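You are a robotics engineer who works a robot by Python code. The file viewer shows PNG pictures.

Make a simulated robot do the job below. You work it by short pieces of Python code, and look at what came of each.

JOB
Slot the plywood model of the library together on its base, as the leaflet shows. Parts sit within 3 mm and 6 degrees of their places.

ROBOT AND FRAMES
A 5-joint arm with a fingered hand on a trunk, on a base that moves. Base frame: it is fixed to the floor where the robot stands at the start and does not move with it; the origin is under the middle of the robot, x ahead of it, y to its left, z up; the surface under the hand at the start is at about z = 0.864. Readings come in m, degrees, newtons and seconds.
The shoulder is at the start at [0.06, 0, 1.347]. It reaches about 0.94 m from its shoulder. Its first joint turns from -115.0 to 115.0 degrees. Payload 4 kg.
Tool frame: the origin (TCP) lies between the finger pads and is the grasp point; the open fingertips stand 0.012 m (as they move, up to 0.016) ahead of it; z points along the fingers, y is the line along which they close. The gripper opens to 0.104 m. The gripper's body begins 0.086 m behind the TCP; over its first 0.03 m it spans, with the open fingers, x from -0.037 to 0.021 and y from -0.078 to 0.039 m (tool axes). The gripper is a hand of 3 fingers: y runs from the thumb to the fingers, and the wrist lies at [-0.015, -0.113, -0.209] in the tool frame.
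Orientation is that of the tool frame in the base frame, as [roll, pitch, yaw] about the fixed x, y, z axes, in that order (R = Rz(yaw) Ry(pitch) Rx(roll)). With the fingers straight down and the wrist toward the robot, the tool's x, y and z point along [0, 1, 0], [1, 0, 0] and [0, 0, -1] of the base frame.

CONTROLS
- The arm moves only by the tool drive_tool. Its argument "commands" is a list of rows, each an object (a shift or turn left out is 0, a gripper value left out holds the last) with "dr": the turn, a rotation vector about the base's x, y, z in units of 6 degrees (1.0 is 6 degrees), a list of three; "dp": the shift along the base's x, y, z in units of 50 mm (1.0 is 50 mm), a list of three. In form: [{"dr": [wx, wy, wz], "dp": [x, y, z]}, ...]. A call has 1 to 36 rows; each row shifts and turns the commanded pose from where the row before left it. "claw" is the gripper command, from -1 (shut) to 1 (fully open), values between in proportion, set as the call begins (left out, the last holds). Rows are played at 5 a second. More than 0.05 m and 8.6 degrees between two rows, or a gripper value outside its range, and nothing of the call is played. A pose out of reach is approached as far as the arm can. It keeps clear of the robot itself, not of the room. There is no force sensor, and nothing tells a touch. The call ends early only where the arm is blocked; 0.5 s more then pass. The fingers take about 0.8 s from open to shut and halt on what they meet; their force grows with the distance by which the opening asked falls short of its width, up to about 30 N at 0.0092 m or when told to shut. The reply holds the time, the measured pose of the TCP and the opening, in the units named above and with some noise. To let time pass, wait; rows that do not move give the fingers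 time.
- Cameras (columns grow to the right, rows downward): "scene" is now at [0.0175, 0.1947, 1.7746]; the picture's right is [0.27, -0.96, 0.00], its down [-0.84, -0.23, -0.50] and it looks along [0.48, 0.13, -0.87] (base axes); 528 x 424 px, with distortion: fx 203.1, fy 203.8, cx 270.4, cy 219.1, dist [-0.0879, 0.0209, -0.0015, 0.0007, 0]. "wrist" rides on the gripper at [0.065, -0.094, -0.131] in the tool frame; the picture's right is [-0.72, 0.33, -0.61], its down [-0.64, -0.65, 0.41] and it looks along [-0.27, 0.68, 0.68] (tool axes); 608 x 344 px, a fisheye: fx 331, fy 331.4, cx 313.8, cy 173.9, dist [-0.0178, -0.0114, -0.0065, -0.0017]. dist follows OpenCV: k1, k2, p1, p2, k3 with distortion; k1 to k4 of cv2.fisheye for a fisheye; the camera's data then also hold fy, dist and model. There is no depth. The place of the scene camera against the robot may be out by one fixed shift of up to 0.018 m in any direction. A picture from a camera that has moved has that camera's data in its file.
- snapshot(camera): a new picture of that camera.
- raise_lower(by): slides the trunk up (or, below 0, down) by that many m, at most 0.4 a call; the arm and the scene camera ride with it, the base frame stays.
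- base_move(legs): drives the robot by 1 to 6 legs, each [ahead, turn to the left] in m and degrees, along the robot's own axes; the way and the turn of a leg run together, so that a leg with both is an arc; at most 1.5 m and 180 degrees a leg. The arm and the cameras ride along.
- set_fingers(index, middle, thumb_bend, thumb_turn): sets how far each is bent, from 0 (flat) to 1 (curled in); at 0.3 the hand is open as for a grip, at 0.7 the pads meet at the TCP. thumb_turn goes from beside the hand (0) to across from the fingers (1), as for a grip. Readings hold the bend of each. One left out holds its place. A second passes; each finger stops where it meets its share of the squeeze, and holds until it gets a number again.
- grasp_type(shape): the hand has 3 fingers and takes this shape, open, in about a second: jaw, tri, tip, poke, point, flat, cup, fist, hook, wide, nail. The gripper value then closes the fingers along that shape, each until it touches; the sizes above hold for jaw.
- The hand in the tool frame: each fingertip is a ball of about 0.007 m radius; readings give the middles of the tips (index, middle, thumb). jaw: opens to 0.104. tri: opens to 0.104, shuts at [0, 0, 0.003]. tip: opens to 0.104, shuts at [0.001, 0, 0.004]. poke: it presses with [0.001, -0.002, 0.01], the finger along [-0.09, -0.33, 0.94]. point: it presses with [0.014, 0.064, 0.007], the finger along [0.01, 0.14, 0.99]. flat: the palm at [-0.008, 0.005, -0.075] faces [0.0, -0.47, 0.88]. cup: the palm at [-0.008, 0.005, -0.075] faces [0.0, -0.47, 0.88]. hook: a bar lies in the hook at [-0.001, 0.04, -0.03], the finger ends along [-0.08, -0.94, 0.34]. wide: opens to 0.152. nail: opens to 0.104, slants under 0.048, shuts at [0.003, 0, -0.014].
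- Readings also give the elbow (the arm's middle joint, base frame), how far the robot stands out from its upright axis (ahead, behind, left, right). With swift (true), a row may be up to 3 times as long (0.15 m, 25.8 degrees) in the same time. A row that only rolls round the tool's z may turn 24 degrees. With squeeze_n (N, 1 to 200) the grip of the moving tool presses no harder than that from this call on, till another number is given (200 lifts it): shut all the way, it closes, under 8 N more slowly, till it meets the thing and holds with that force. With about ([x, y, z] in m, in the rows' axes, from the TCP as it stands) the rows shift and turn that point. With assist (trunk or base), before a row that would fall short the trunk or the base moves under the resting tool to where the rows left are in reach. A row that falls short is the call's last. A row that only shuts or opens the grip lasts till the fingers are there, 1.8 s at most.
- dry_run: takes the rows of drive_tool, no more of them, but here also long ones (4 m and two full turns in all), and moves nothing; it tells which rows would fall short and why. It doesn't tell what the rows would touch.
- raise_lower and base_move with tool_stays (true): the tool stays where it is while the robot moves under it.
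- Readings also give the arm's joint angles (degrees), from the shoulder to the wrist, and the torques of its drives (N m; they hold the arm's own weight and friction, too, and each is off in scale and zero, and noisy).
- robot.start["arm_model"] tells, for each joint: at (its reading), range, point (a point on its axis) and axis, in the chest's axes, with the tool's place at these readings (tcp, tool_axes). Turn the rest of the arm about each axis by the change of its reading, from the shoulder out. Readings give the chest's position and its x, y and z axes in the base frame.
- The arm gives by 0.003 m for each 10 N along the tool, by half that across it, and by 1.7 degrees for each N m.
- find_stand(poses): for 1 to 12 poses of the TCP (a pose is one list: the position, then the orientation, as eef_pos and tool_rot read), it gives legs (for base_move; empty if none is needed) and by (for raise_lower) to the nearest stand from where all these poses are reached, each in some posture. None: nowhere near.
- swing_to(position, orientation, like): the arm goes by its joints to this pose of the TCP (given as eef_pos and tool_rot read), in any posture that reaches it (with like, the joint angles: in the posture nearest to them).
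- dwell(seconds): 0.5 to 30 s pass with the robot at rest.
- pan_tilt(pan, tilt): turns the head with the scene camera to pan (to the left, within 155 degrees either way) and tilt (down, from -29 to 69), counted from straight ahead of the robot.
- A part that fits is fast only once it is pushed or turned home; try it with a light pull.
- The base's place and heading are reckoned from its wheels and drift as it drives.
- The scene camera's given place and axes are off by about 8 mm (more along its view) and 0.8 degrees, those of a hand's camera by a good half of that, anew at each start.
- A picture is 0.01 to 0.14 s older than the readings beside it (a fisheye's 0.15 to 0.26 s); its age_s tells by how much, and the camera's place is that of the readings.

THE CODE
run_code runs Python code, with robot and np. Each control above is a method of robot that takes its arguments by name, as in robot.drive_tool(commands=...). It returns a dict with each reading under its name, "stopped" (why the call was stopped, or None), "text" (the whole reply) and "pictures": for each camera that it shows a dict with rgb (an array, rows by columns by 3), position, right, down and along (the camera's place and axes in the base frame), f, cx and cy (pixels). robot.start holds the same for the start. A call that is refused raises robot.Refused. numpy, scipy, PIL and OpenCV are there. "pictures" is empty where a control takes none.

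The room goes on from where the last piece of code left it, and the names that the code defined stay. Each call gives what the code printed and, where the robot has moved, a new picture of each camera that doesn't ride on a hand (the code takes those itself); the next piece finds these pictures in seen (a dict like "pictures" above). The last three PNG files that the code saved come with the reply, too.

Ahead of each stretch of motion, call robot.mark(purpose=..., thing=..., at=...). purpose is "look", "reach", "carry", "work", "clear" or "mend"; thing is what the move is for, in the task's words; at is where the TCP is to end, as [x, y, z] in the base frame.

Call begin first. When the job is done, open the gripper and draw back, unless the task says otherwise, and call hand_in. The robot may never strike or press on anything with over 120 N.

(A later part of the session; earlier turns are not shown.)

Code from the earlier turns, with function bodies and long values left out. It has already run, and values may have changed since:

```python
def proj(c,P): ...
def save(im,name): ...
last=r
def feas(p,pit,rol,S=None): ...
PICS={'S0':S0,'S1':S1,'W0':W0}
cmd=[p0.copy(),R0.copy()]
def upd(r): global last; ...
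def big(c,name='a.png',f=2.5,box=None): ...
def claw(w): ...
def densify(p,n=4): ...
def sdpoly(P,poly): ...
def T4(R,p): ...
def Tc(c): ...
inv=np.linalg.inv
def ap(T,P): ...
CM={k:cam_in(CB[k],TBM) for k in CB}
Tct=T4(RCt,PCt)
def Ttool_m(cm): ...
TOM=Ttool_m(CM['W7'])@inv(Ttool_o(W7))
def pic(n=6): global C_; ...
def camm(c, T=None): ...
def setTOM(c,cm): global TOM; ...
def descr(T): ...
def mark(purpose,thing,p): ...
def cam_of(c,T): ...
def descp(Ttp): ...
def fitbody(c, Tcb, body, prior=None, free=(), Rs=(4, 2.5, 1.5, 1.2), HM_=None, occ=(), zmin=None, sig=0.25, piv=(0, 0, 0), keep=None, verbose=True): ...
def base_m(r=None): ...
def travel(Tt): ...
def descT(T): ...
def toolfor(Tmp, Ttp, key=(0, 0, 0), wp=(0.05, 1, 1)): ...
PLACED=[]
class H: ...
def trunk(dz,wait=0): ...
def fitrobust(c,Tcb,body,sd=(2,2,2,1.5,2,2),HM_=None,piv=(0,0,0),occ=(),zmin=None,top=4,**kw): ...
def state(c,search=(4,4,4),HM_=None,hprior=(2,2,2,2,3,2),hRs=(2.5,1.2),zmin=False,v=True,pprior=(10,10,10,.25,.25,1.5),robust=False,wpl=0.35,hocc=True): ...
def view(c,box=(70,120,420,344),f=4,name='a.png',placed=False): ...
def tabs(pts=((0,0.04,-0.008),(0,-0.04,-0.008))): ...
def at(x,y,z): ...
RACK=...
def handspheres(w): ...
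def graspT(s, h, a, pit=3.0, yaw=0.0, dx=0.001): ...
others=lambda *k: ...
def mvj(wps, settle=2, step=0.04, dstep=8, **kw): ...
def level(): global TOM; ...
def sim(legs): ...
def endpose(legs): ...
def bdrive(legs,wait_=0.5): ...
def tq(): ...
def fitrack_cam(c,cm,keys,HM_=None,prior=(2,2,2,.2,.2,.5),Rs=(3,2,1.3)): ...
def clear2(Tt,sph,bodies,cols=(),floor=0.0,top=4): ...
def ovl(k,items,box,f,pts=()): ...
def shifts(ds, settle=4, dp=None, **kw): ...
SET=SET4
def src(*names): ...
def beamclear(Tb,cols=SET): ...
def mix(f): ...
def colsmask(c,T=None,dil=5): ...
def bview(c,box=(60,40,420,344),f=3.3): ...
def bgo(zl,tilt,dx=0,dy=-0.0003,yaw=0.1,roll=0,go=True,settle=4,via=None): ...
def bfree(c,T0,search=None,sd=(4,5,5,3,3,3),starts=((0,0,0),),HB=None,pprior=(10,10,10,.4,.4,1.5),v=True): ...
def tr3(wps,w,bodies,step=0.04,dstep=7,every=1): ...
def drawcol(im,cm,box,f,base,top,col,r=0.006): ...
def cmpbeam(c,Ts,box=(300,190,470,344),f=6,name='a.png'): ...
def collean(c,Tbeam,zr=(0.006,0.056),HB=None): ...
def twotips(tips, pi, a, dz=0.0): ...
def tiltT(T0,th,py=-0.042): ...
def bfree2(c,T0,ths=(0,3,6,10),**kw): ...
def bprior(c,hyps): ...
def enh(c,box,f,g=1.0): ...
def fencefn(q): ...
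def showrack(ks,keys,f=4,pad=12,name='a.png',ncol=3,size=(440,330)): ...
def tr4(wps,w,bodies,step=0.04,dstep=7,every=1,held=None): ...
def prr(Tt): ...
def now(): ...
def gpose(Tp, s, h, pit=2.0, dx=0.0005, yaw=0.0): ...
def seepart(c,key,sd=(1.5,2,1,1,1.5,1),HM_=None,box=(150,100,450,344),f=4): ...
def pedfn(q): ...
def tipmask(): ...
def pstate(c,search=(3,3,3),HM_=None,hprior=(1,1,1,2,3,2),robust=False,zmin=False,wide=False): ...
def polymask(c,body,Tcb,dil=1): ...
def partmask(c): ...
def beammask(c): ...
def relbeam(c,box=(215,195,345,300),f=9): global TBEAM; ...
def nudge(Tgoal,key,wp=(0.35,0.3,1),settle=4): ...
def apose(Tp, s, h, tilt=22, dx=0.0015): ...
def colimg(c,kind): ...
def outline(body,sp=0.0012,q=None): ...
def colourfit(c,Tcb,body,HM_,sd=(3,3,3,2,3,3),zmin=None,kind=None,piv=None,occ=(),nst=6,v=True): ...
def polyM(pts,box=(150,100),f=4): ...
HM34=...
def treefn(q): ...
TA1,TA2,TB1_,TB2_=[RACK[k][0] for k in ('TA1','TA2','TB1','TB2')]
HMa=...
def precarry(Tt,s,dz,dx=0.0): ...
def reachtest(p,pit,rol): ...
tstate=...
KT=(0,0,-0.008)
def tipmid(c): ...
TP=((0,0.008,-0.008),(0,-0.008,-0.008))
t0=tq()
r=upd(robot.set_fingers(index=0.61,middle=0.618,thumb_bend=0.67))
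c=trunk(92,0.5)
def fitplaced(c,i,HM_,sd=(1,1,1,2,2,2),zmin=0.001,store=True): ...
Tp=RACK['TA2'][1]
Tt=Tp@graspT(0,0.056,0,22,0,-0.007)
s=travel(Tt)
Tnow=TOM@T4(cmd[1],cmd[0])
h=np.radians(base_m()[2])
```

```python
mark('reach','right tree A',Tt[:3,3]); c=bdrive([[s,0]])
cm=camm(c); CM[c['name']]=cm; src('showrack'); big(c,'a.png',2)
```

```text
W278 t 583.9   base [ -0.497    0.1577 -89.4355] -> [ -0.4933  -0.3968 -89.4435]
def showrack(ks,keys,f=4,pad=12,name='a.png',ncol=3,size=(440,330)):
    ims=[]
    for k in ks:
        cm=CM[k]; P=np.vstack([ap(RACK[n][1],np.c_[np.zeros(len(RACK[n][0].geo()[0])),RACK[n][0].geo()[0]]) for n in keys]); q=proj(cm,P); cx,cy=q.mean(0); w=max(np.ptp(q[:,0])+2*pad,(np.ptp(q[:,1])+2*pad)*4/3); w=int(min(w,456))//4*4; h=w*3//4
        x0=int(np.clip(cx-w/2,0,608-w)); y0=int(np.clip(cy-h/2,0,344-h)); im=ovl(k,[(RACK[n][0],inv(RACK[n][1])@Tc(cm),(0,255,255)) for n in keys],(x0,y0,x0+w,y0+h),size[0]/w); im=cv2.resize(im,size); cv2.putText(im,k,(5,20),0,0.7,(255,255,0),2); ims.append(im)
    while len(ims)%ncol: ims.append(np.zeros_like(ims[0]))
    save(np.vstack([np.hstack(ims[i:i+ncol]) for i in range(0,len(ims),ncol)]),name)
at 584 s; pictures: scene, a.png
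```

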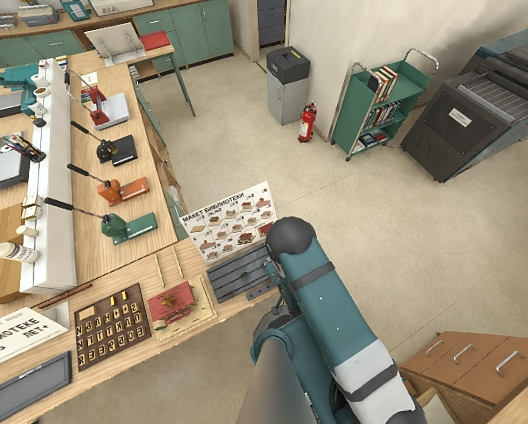

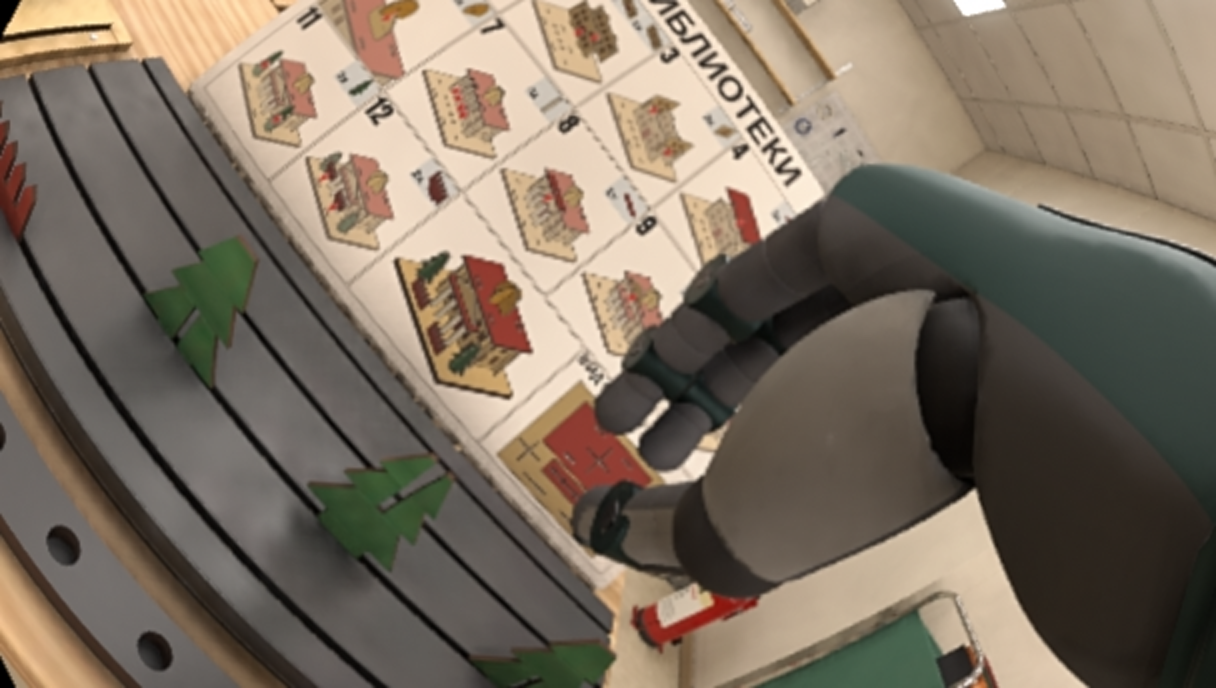

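```python
cm=fitrack_cam(c,camm(c),['TA2','TB1','TB2'],HM_=HM34|HMa,prior=(4,4,2,.3,.3,.5),Rs=(5,3,2,1.3)); CM[c['name']]=cm; setTOM(c,cm); level()
showrack([c['name']],['TA2','TB1'],ncol=1,size=(1000,750))
Tp=RACK['TA2'][1]; pg,pit,rol,Tg=apose(Tp,0,0.059)
print(now())
```

```text
rack tree A2:77/0.53 tree B1:56/0.32 tree B2:43/0.55 e [ 2.21 -1.   -2.19  0.5   0.14 -0.12] tool p [ -78.91 -453.92  145.16] yaw 8.35 pit 23.61 a -9.77
p [ -32.28 -439.24   56.17] yaw -0.10 pit 23.52 a 0.42 pit,rol [23.5  0.4] roll in plate 0.6
(array([-0.0789, -0.4539,  0.1452]), np.float64(24.452052146854122), np.float64(-10.706692486552349))
at 584 s; pictures: a.png
```

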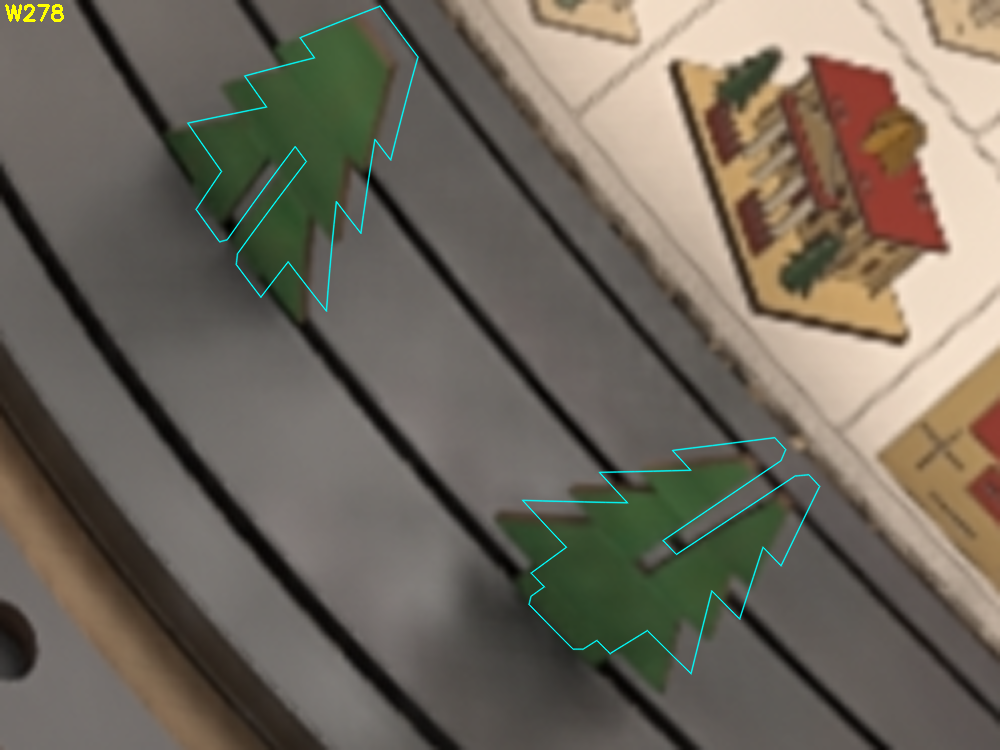

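```python
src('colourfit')
def greenmask(c):
    im=c['rgb'].astype(float); return (im[...,1]-0.5*(im[...,0]+im[...,2]))/(im.sum(2)/3+20)
def coarse_rack(c,cm,keys,HM_,r=(14,14,4),col='g'):
    im=c['rgb'].astype(np.float32); g=((im[...,1]-np.maximum(im[...,0],im[...,2]))/(im.mean(2)+20)>0.08) if col=='g' else ((im[...,0]-1.6*im[...,1])>0)
    P=[]
    for k in keys:
        b,T=RACK[k]; o=b.geo()[0]; Y,Z=np.meshgrid(np.arange(o[:,0].min()-0.004,o[:,0].max()+0.004,0.0015),np.arange(o[:,1].min(),o[:,1].max()+0.004,0.0015)); q=np.c_[Y.ravel(),Z.ravel()]; d=sdpoly(q,o); W=ap(T,np.c_[np.zeros(len(q)),q]); ok=(W[:,2]>0.005)&(np.abs(d)<0.004)&(np.abs(d)>0.0005); P.append(np.c_[W[ok],np.where(d[ok]<0,1,-1)])
    P=np.vstack(P); best=[]
    for dx in np.arange(-r[0],r[0]+.1,1.5):
        for dy in np.arange(-r[1],r[1]+.1,1.5):
            for dz in np.arange(-r[2],r[2]+.1,2):
                q=np.round(proj(cm,P[:,:3]-np.array([dx,dy,dz])*1e-3)).astype(int); ok=(q[:,0]>=0)&(q[:,0]<608)&(q[:,1]>=0)&(q[:,1]<344); q=q[ok]; v=~HM_[q[:,1],q[:,0]]
                best.append((((g[q[:,1],q[:,0]]*2-1)*P[ok,3]*v).sum()-0.5*dz*dz,dx,dy,dz))
    best.sort(reverse=True); print('  coarse',np.round(best[:3],1).tolist(),len(P)); return cam_of(c,at(*np.array(best[0][1:])*1e-3)@Tc(cm))
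cm=coarse_rack(c,camm(c),['TA2','TB1','TB2'],HM34|HMa)
cm=fitrack_cam(c,cm,['TA2','TB1','TB2'],HM_=HM34|HMa,prior=(2,2,2,.3,.3,.5),Rs=(2,1.3)); CM[c['name']]=cm
showrack([c['name']],['TA2','TB1'],ncol=1,size=(1000,750))
```

```text
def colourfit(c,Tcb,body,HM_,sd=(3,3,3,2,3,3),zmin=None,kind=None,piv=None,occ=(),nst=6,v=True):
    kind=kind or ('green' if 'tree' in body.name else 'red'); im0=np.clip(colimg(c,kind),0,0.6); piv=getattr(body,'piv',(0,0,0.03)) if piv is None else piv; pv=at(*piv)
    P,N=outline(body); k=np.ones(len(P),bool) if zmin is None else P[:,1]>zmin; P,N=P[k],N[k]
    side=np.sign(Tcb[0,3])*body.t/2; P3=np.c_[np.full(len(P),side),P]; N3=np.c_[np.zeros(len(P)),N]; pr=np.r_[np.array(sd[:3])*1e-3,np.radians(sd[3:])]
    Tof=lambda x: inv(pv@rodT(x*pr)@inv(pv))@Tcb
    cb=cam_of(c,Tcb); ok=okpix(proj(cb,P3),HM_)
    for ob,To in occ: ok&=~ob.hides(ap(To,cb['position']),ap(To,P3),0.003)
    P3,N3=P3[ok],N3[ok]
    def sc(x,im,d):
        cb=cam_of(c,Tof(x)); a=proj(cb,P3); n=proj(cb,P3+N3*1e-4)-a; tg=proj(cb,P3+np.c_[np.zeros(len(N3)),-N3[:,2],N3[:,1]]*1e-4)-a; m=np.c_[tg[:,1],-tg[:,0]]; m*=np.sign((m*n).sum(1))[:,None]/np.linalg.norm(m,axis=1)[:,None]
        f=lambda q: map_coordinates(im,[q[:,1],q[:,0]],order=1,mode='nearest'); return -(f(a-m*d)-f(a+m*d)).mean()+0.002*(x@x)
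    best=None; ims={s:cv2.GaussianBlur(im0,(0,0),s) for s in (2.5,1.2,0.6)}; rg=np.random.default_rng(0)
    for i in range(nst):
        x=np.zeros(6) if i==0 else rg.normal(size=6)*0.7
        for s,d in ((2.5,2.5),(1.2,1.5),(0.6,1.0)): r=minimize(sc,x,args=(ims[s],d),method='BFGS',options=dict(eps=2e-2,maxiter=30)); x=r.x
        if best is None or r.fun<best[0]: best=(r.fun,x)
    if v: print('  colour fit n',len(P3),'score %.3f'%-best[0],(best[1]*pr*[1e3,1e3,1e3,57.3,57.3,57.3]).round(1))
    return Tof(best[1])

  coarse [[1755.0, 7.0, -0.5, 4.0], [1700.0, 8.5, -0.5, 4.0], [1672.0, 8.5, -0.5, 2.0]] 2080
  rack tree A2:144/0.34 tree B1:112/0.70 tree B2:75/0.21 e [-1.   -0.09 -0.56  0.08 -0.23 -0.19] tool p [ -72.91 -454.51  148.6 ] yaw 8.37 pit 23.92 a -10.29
at 584 s; pictures: a.png
```

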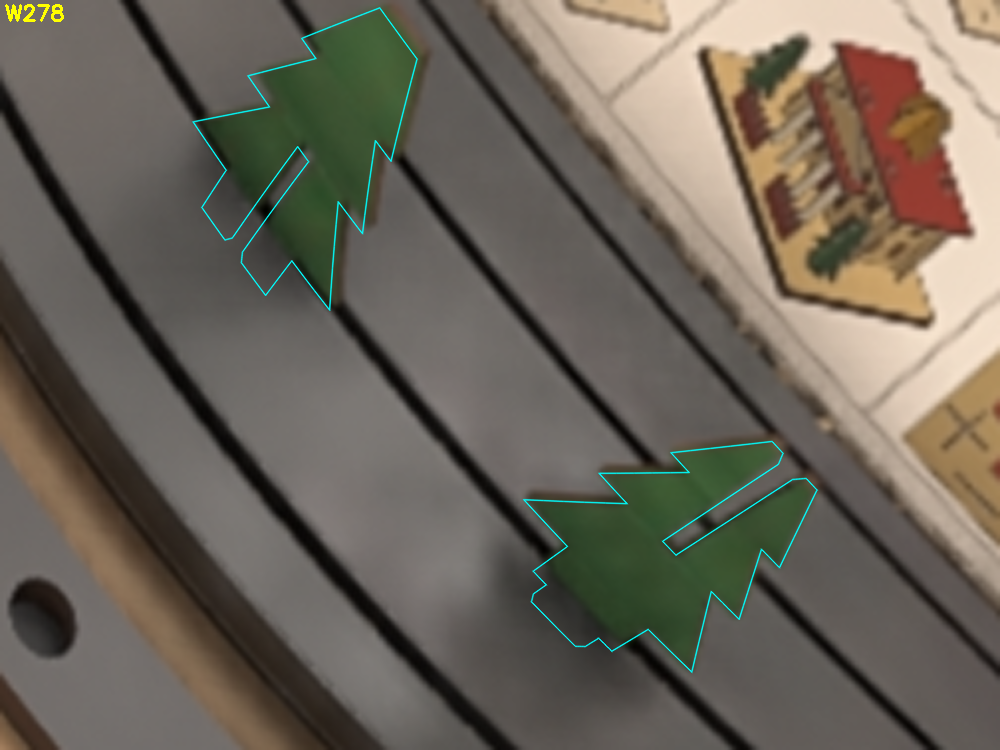

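```python
setTOM(c,cm); level(); print(base_m())
Tp=RACK['TA2'][1]; pg,pit,rol,Tg=apose(Tp,0,0.059)
wps=[(pg+[-0.012,-0.003,0.06],pit,rol-2),(pg+[0,0,0.038],pit,rol,0.03)]
rows=tr4(wps,0.034,others())
print([clear2(at(0,0,dz)@Tg,handspheres(0.034),others(),SET,floor=0.0035,top=1) for dz in (0.03,0.02,0.01,0)])
```

```text
(np.float64(-0.48478570802200305), np.float64(-0.39619428213831126), np.float64(-89.74677985698051))
p [ -32.28 -439.25   56.16] yaw -0.04 pit 23.52 a 0.28 pit,rol [23.5  0.3] roll in plate 0.4
0 p [ -58.6  -448.38  132.38] yaw 4.96 pit 23.73 a -5.93 wd 0.387 [(58.0, 'tree A2', 'index')] 
1 p [ -44.28 -442.25  116.16] yaw 1.48 pit 23.50 a -1.62 wd 0.409 [(41.6, 'tree A2', 'index')] 
2 p [ -32.28 -439.25   94.16] yaw -0.04 pit 23.52 a 0.28 wd 0.434 [(21.3, 'tree A2', 'thumb')] 
every row is in reach
[[(17.3, 'tree A2', 'middle')], [(10.9, 'tree A2', 'middle')], [(8.5, 'tree A2', 'index')], [(8.2, 'tree A2', 'middle')]]
at 584 s; pictures: scene
```

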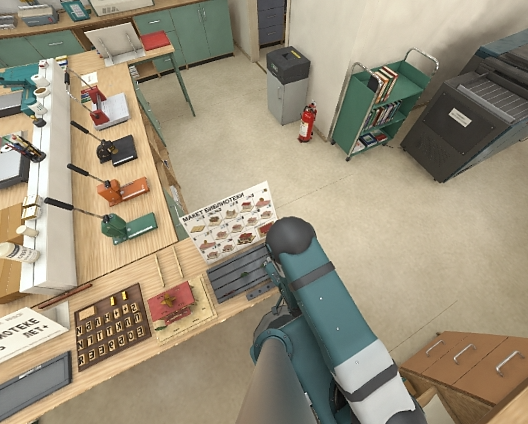

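```python
wps=[(pg+[-0.012,-0.003,0.06],pit,rol-2),(pg+[0,0,0.036],pit,rol,0.03),(pg,pit,rol,0.013)]
mark('reach','right tree A',pg); c=mvj(wps,settle=4,dstep=7,claw=claw(0.034))
T=seepart(c,'TA2',HM_=HM34,box=(150,140,400,344),f=5)
```

```text
W279 t 586.0   open 0.0336 J [-89.8, 89.1, 109.2, -78.9, 0.2]
  fit tree A2 n 186 mad 0.26 e [-0.05  0.13  0.1   0.1  -0.05  0.31] sd [0.33 0.21 0.28 0.3  0.49 0.48] 
   tree A2 p [ -23.42 -441.6     0.58] rot [-0.03 -2.19  0.27]
  tips in part [[17.9, 6.6, 61.1], [17.2, -10.4, 61.2], [-28.8, 1.4, 44.8]] tool p [-6.42  0.92 56.11] yaw -0.28 pit 21.33 a 0.20
at 586 s; pictures: scene, a.png
```

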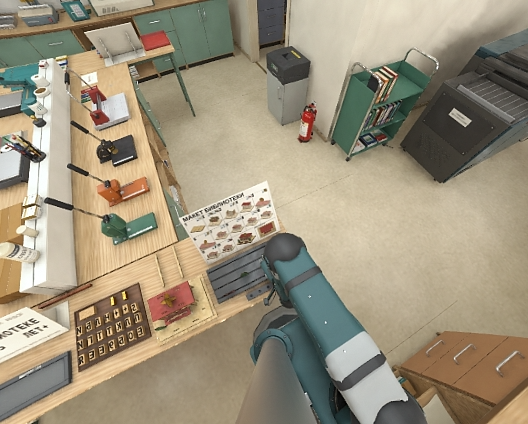

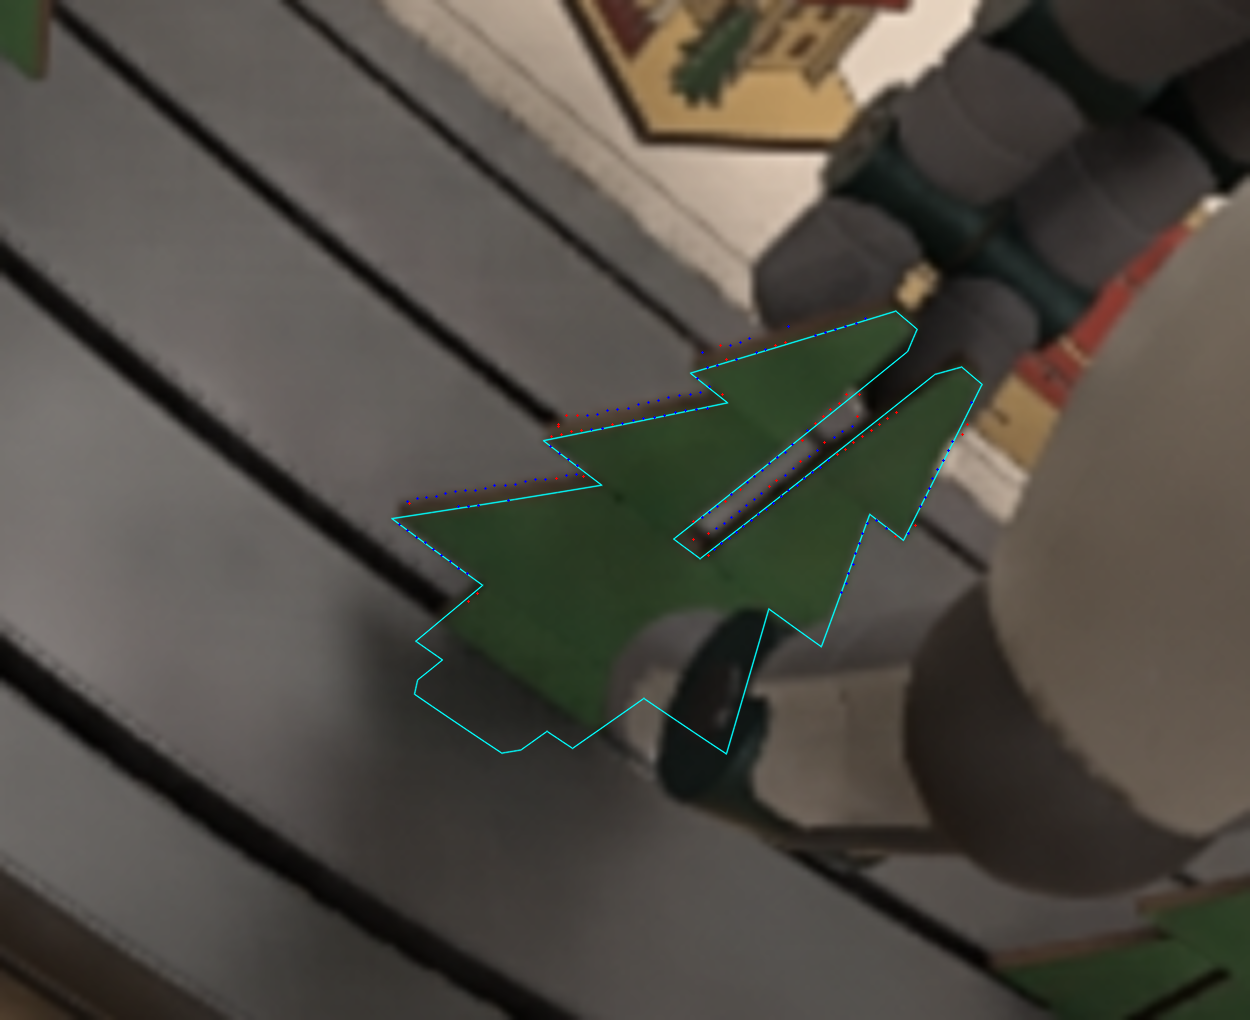

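```python
c=shifts([(-0.5,1.6,-1.5)]); T=seepart(c,'TA2',HM_=HM34,box=(150,140,400,344),f=5)
P=ap(inv(T)@Ttool_m(camm(c)),np.array(c['r']['fingertips']))*1e3
if abs(P[:2,1].mean())<1.6 and 57<P[0,2]<61.5:
    r=upd(robot.set_fingers(index=0.66,middle=0.655,thumb_bend=0.76)); r=upd(robot.dwell(seconds=0.5)); c=pic(); print(r['time'],r['bend'],r['fingertips'])
    T=seepart(c,'TA2',HM_=HMa,sd=(1,1,1,2,3,3),box=(150,140,400,344),f=5)
```

```text
W280 t 587.1  tq [-0.3, -16.08, 1.09, -1.04, 0.09]
  fit tree A2 n 197 mad 0.21 e [-0.13  0.04  0.12 -0.05 -0.06 -0.02] sd [0.32 0.19 0.26 0.28 0.46 0.44] 
   tree A2 p [ -25.32 -441.37    1.97] rot [-0.07 -2.4  -0.08]
  tips in part [[17.7, 7.8, 59.8], [17.1, -9.2, 59.9], [-29.0, 2.4, 43.6]] tool p [-6.57  1.99 54.85] yaw 0.01 pit 21.20 a 0.33
588.9 [0.62, 0.63, 0.76, 1.0] [[0.0053, 0.016, 0.0053], [-0.0108, 0.0151, 0.0054], [0.0028, 0.0046, -0.0011]]
  fit tree A2 n 123 mad 0.17 e [-0.03  0.    0.05 -0.04 -0.09 -0.03] sd [0.38 0.21 0.35 0.23 0.4  0.35] 
   tree A2 p [ -24.09 -440.9     3.41] rot [-0.43 -3.77 -5.18]
  tips in part [[9.7, 7.3, 54.2], [10.4, -8.8, 53.6], [-2.9, 3.6, 56.4]] tool p [-6.59  0.5  53.72] yaw 4.95 pit 19.87 a 0.87
at 589 s; pictures: scene, a.png
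```

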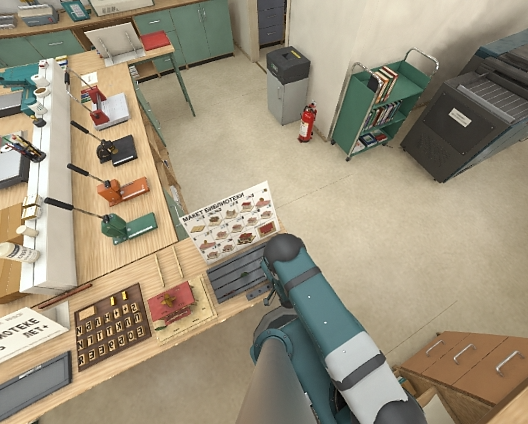

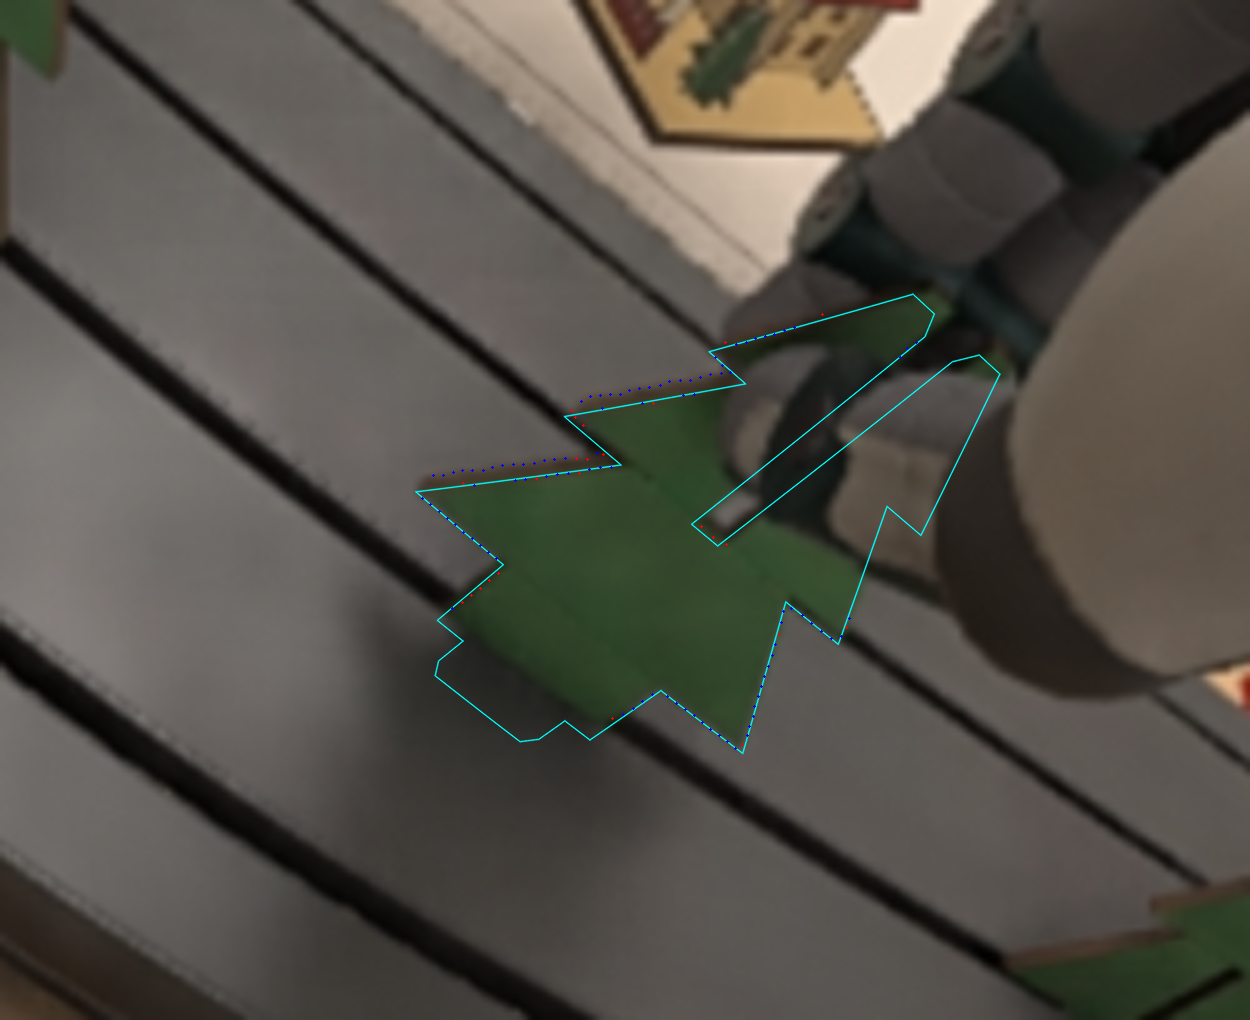

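```python
print(last['trunk travel left (down, up)'])
H.body=TA2; H.Tcb=inv(T)@Tc(camm(c)); H.goal=at(-0.07785,-0.098,0); RACK.pop('TA2')
mark('carry','right tree A',[-0.083,-0.096,0.066]); c=trunk(min(20,last['trunk travel left (down, up)'][1]*1e3-1),0.5)
def inhand(c,HM_,sd=(2,2,2,3,3,3),box=(150,140,400,344),f=5):
    H.Tcb=colourfit(c,H.Tcb,H.body,HM_,sd=sd,nst=3,v=False); H.Tcb,H.o,_=fitbody(c,H.Tcb,H.body,prior=(1,1,1,1,1.5,1.5),Rs=(2,1.2),HM_=HM_,piv=getattr(H.body,'piv',(0,0,0)))
    H.Ttp=Tct@inv(H.Tcb); print('  ',descp(H.Ttp)); tipmid(c); save(ovl(c['name'],[(H.body,H.Tcb,(0,255,255))],box,f,[H.o]),'a.png')
inhand(c,HMa)
```

```text
[-0.969, 0.021]
W282 t 590.3   trunk 20 read 19.4 dJ [ 0.  -0.2  0.3  0.   0. ] tq [-0.3, -15.55, 0.8, -1.02, 0.08]
  fit tree A2 n 148 mad 0.19 e [ 0.62 -0.14 -0.31  0.01  0.57 -0.3 ] sd [0.53 0.16 0.27 0.2  0.35 0.34] 
   in hand (fwd,left,up) [-15.5    0.73 -50.91] rot xyz [ 0.71 24.24 -8.62]
  tips in part [[9.0, 8.3, 54.2], [8.8, -8.5, 55.5], [-3.5, 4.0, 55.5]] mid 2.69
at 590 s; pictures: scene, a.png
```

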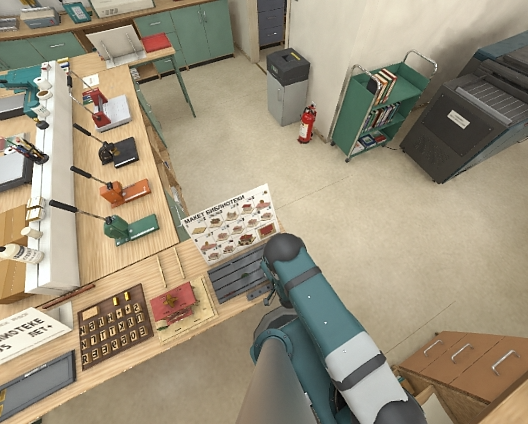

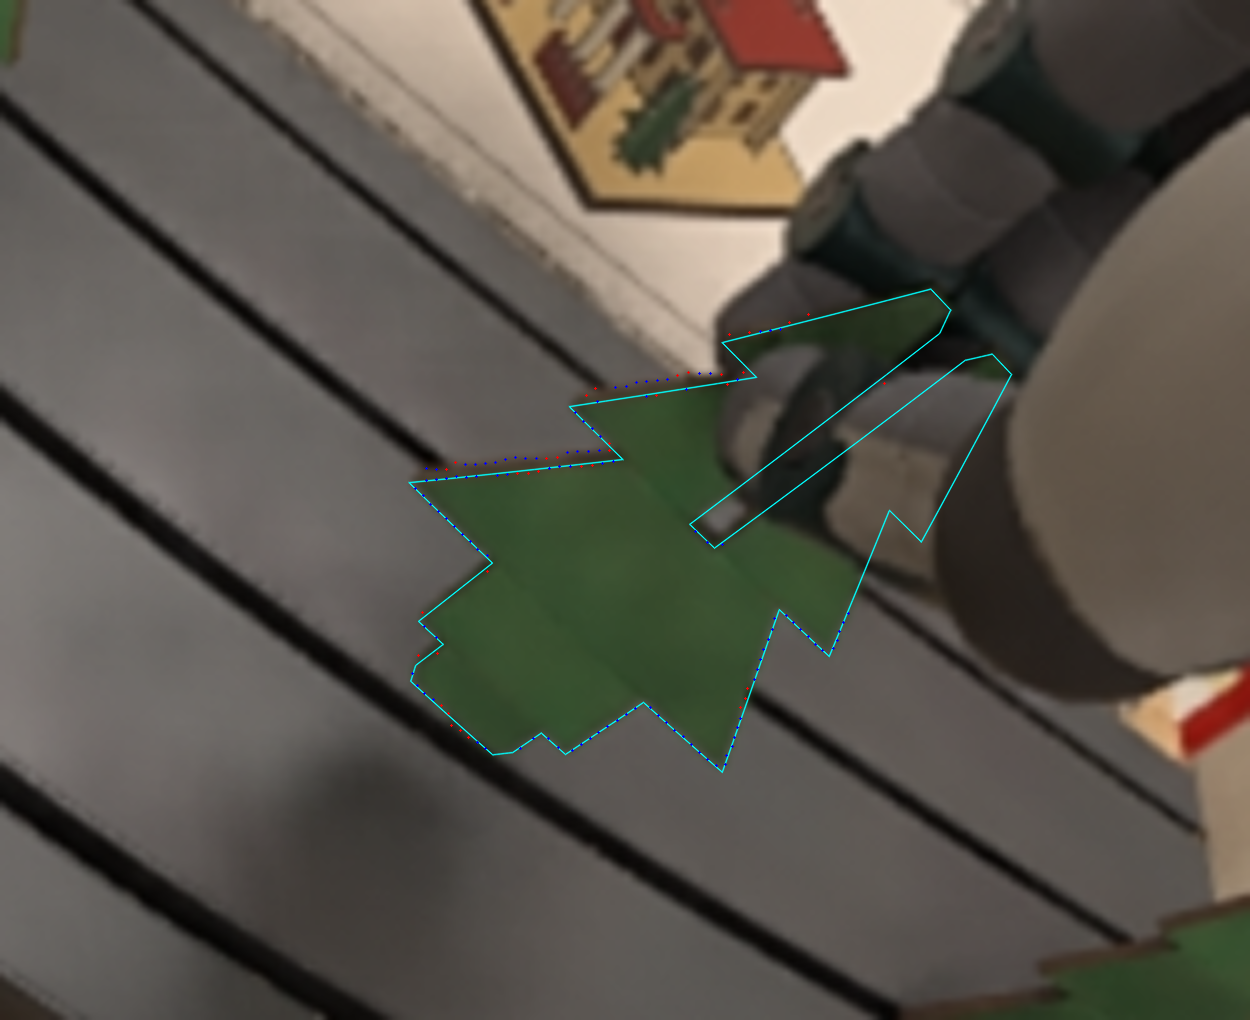

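```python
level(); Tt=H.goal@inv(H.Ttp); print(descr(Tt)); s=travel(Tt)
print([clear2(at(0,0,dz)@Tt,handspheres(0.016),PLACED,SET,top=2) for dz in (0,0.01,0.02,0.03,0.04)])
p,pt,rl=precarry(Tt,s,0.062,dx=-0.006); print(p,pt,rl,now())
wps=[(now()[0]+[-0.006,0,0.022],now()[1],now()[2]),(p,pt,rl)]
rows=tr4(wps,0.016,others(),held=H.body)
Tn=TOM@T4(feas(ap(inv(TOM),p),pt,rl),ap(inv(TOM),p)); h=np.radians(base_m()[2]); o=densify(H.body.geo()[0]); P=np.c_[np.zeros(len(o)),o]
print(min((clear2(at(k*np.cos(h),k*np.sin(h),0)@Tn,handspheres(0.016),others(),SET,top=1)[0],round(k,2)) for k in np.linspace(0,s,40)))
print(min((clear2(at(k*np.cos(h),k*np.sin(h),0)@Tn@H.Ttp,(P,np.full(len(P),0.0015),['part']*len(P)),others(),SET,top=1)[0],round(k,2)) for k in np.linspace(0,s,40)))
```

```text
p [-84.65 -97.41  52.78] yaw 9.33 pit 24.08 a -2.72
travel -0.2961 wrist radial 0.216 azimuth 6.85
[[(6.5, 'roof', 'index'), (10.5, 'side wall R', 'index')], [(8.7, 'roof', 'index'), (12.7, 'side wall R', 'index')], [(10.6, 'roof', 'index'), (15.1, 'side wall R', 'index')], [(12.5, 'roof', 'index'), (17.1, 'side wall R', 'index')], [(15.0, 'roof', 'index'), (20.7, 'side wall R', 'index')]]
[-0.0893 -0.3936  0.1148] 24.13764102973827 -2.740591238960137 (array([-0.0339, -0.4398,  0.0758]), np.float64(23.565731956004925), np.float64(0.057620959932471634))
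0 p [ -39.92 -439.79   97.81] yaw -0.03 pit 23.57 a 0.05 wd 0.440 [(77.5, 'floor', 'thumb')] [(31.7, 'floor', 'part')]
1 p [ -64.62 -416.67  106.29] yaw 4.47 pit 23.84 a -1.28 wd 0.420 [(76.3, 'tree B1', 'index')] [(40.3, 'floor', 'part')]
2 p [ -89.33 -393.55  114.78] yaw 9.34 pit 24.09 a -2.63 wd 0.402 [(76.2, 'tree B1', 'index')] [(49.0, 'floor', 'part')]
every row is in reach
((33.6, 'roof', 'index'), np.float64(-0.3))
((15.0, 'beam', 'part'), np.float64(-0.3))
at 590 s; pictures: scene
```

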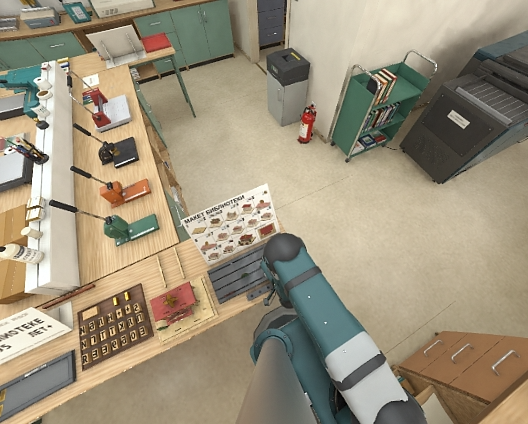

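```python
mark('carry','right tree A',Tt[:3,3]); c=mvj(wps,settle=0,dstep=7); c=bdrive([[s,0]])
tstate(c,HMa,wide=True); tabs(TP); tipmid(c); view(c,box=(100,120,400,344),f=4.5,name='b.png',placed=True)
```

```text
W283 t 592.1   open 0.0 J [-97.1, 85.3, 122.1, -88.4, -2.5]
W284 t 594.7   base [ -0.4842  -0.3949 -89.7432] -> [ -0.4865  -0.1043 -89.7513]
  wide 300 684 -1.0 [ 7.5 -4.5  0. ]
  base [ -0.4865  -0.1043 -89.7513] -> [ -0.4954  -0.11   -88.9454]
  fit tree A2 n 160 mad 0.17 e [ 0.12 -0.   -0.3  -0.08  0.51 -0.25] sd [0.57 0.16 0.31 0.18 0.29 0.32] 
  scene plate:119/0.05 front wall:195/0.29 back wall:9/0.65 side wall L:65/0.16 side wall R:115/1.04 roof:351/0.22 dome A:87/0.38 dome B:87/0.34 beam:220/0.16 pediment:106/0.33 tree A1:195/0.20 e [-1.11 -0.64 -0.39 -0.36  0.61 -0.05] sd [0.08 0.1  0.11 0.06 0.06 0.06]
  tool p [-96.   -99.18 113.78] yaw 10.19 pit 24.73 a -2.16  vis-read [-0.  -0.2 -0.2]
   in hand (fwd,left,up) [-15.2    0.63 -51.25] rot xyz [ 0.9  24.3  -8.48]
   PART vs goal p [-10.41  -1.11  60.88] rot [ 0.75 -0.47  1.27]
   keys [[-10.53, -1.0, 60.98], [-10.17, -1.0, 60.77]]
  tips in part [[8.6, 8.5, 54.4], [8.2, -8.3, 55.7], [-4.0, 4.2, 55.7]] mid 2.20
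at 595 s; pictures: scene, b.png
```

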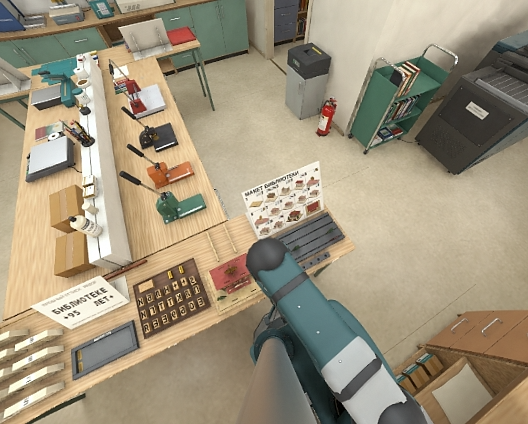

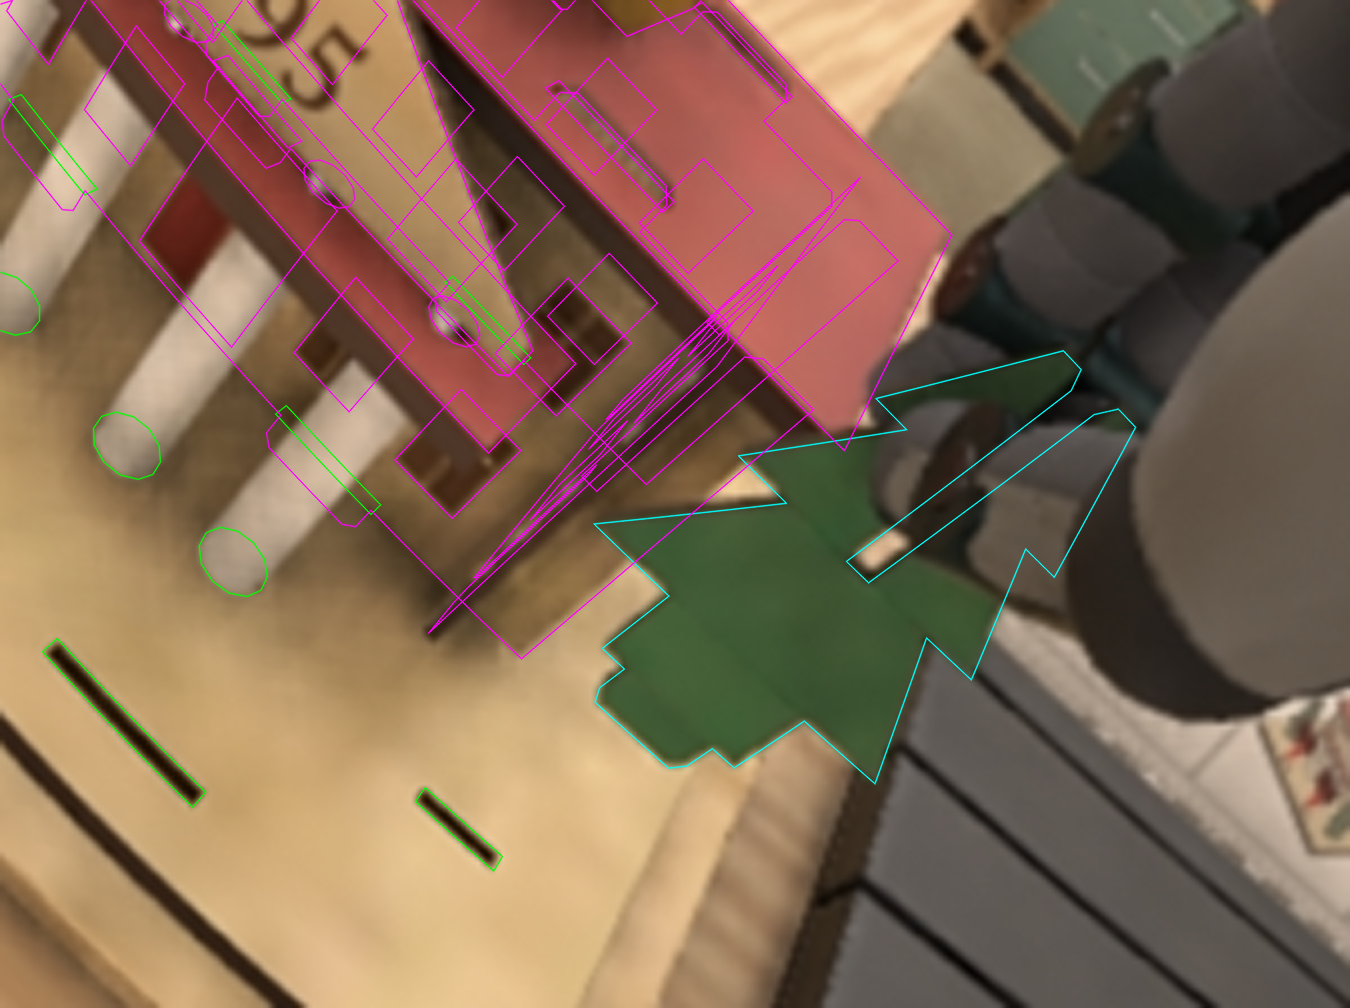

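```python
level(); Tt,e=toolfor(at(-0.0005,0,0.012)@H.goal,H.Ttp,KT,(0.5,0.3,1)); pt,rl=prr(Tt); print(descr(Tt),e)
wps=[(Tt[:3,3]+[-0.002,0,0.015],pt,rl,0.025),(Tt[:3,3],pt,rl)]
rows=tr4(wps,0.016,others(),held=H.body)
```

```text
p [-85.08 -98.64  65.02] yaw 9.03 pit 23.82 a -1.40 [1.2946 0.5314 0.415 ]
0 p [-91.54 -98.91  96.9 ] yaw 9.68 pit 23.94 a -1.95 wd 0.417 [(23.0, 'roof', 'index')] [(13.7, 'beam', 'part')]
1 p [-87.08 -98.64  80.02] yaw 9.07 pit 23.82 a -1.40 wd 0.433 [(14.3, 'roof', 'index')] [(17.3, 'floor', 'part')]
2 p [-85.08 -98.64  65.02] yaw 9.03 pit 23.82 a -1.40 wd 0.447 [(9.4, 'roof', 'index')] [(2.3, 'floor', 'part')]
every row is in reach
at 595 s; pictures: scene
```

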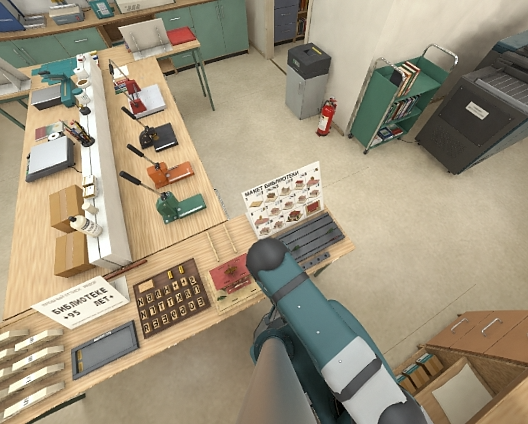

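```python
mark('carry','right tree A',Tt[:3,3]); c=mvj(wps,settle=4,dstep=7)
tstate(c,HMa); tabs(TP); tipmid(c); view(c,box=(170,200,330,330),f=8,name='b.png')
```

```text
W285 t 596.6   open 0.0 J [-96.8, 92.7, 112.0, -85.6, -1.8]
  fit tree A2 n 161 mad 0.16 e [-0.75  0.14  0.01 -0.45 -0.18 -1.08] sd [0.48 0.16 0.23 0.17 0.28 0.27] 
  scene plate:148/0.05 front wall:208/0.45 back wall:14/0.92 side wall L:74/0.18 side wall R:96/1.37 roof:220/0.18 dome A:76/0.47 dome B:86/0.29 beam:197/0.38 pediment:134/1.32 tree A1:160/0.18 e [-0.85 -0.41 -0.88 -0.41  0.64  0.03] sd [0.08 0.09 0.1  0.06 0.07 0.06]
  tool p [-84.47 -99.18  63.95] yaw 9.31 pit 24.57 a -1.48 vis-aim [ 0.61 -0.54 -1.07] [ 0.05 -0.75  0.25] vis-read [ 0.1 -0.   1.2]
   in hand (fwd,left,up) [-14.83   0.4  -51.61] rot xyz [ 0.4  23.77 -8.94]
   PART vs goal p [ 1.4  -0.81 10.85] rot [ 1.   -0.78  0.12]
   keys [[1.49, -0.67, 10.99], [1.52, -0.67, 10.72]]
  tips in part [[8.5, 8.4, 54.6], [8.3, -8.4, 55.8], [-4.0, 4.0, 55.9]] mid 2.21
at 597 s; pictures: scene, b.png
```

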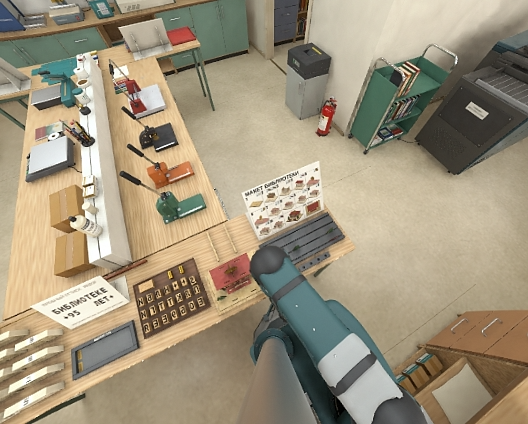

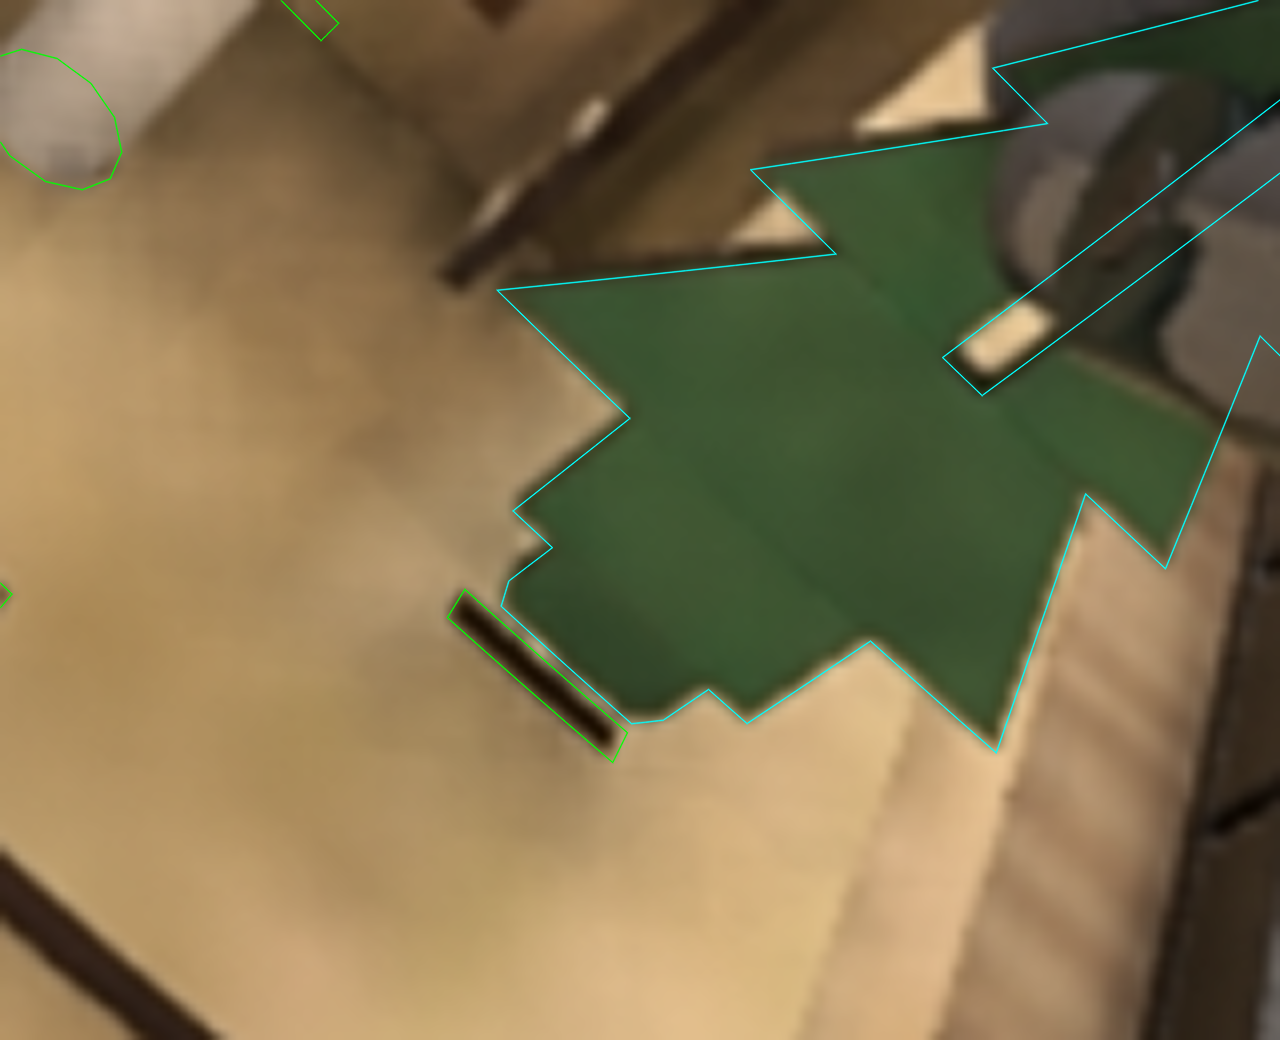

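```python
e=tabs(TP).mean(0); c=shifts([(-0.15-e[0],-e[1]*0.7,-0.9)]); tstate(c,HMa); tabs(TP); tipmid(c); view(c,box=(170,200,330,330),f=8,name='b.png'); view(c,box=(0,0,400,300),f=3.3,name='a.png',placed=True)
```

```text
keys [[1.49, -0.67, 10.99], [1.52, -0.67, 10.72]]
W286 t 597.7  tq [-0.44, -15.33, 1.92, -1.06, 0.08]
  fit tree A2 n 165 mad 0.15 e [-0.57  0.03 -0.05 -0.38 -0.16 -0.93] sd [0.47 0.15 0.22 0.17 0.29 0.28] 
  scene plate:128/0.04 front wall:208/0.45 back wall:14/0.98 side wall L:88/0.20 side wall R:87/0.92 roof:215/0.22 dome A:75/0.46 dome B:89/0.31 beam:240/0.28 pediment:127/1.15 tree A1:157/0.15 e [-1.04 -0.68 -1.13 -0.51  0.68  0.01] sd [0.08 0.09 0.1  0.06 0.07 0.06]
  tool p [-85.53 -99.49  63.65] yaw 9.31 pit 24.64 a -1.47 vis-aim [ 0.6  -0.77  0.6 ] [ 0.02 -0.07 -0.1 ] vis-read [-0.7 -0.9 -0.8]
   in hand (fwd,left,up) [-14.96   0.52 -51.43] rot xyz [ 0.63 23.99 -8.73]
   PART vs goal p [ 0.19 -1.01 10.67] rot [ 1.18 -0.62  0.37]
   keys [[0.22, -0.85, 10.83], [0.32, -0.85, 10.51]]
  tips in part [[8.5, 8.4, 54.5], [8.3, -8.4, 55.7], [-4.0, 4.1, 55.8]] mid 2.21
at 598 s; pictures: scene, b.png, a.png
```

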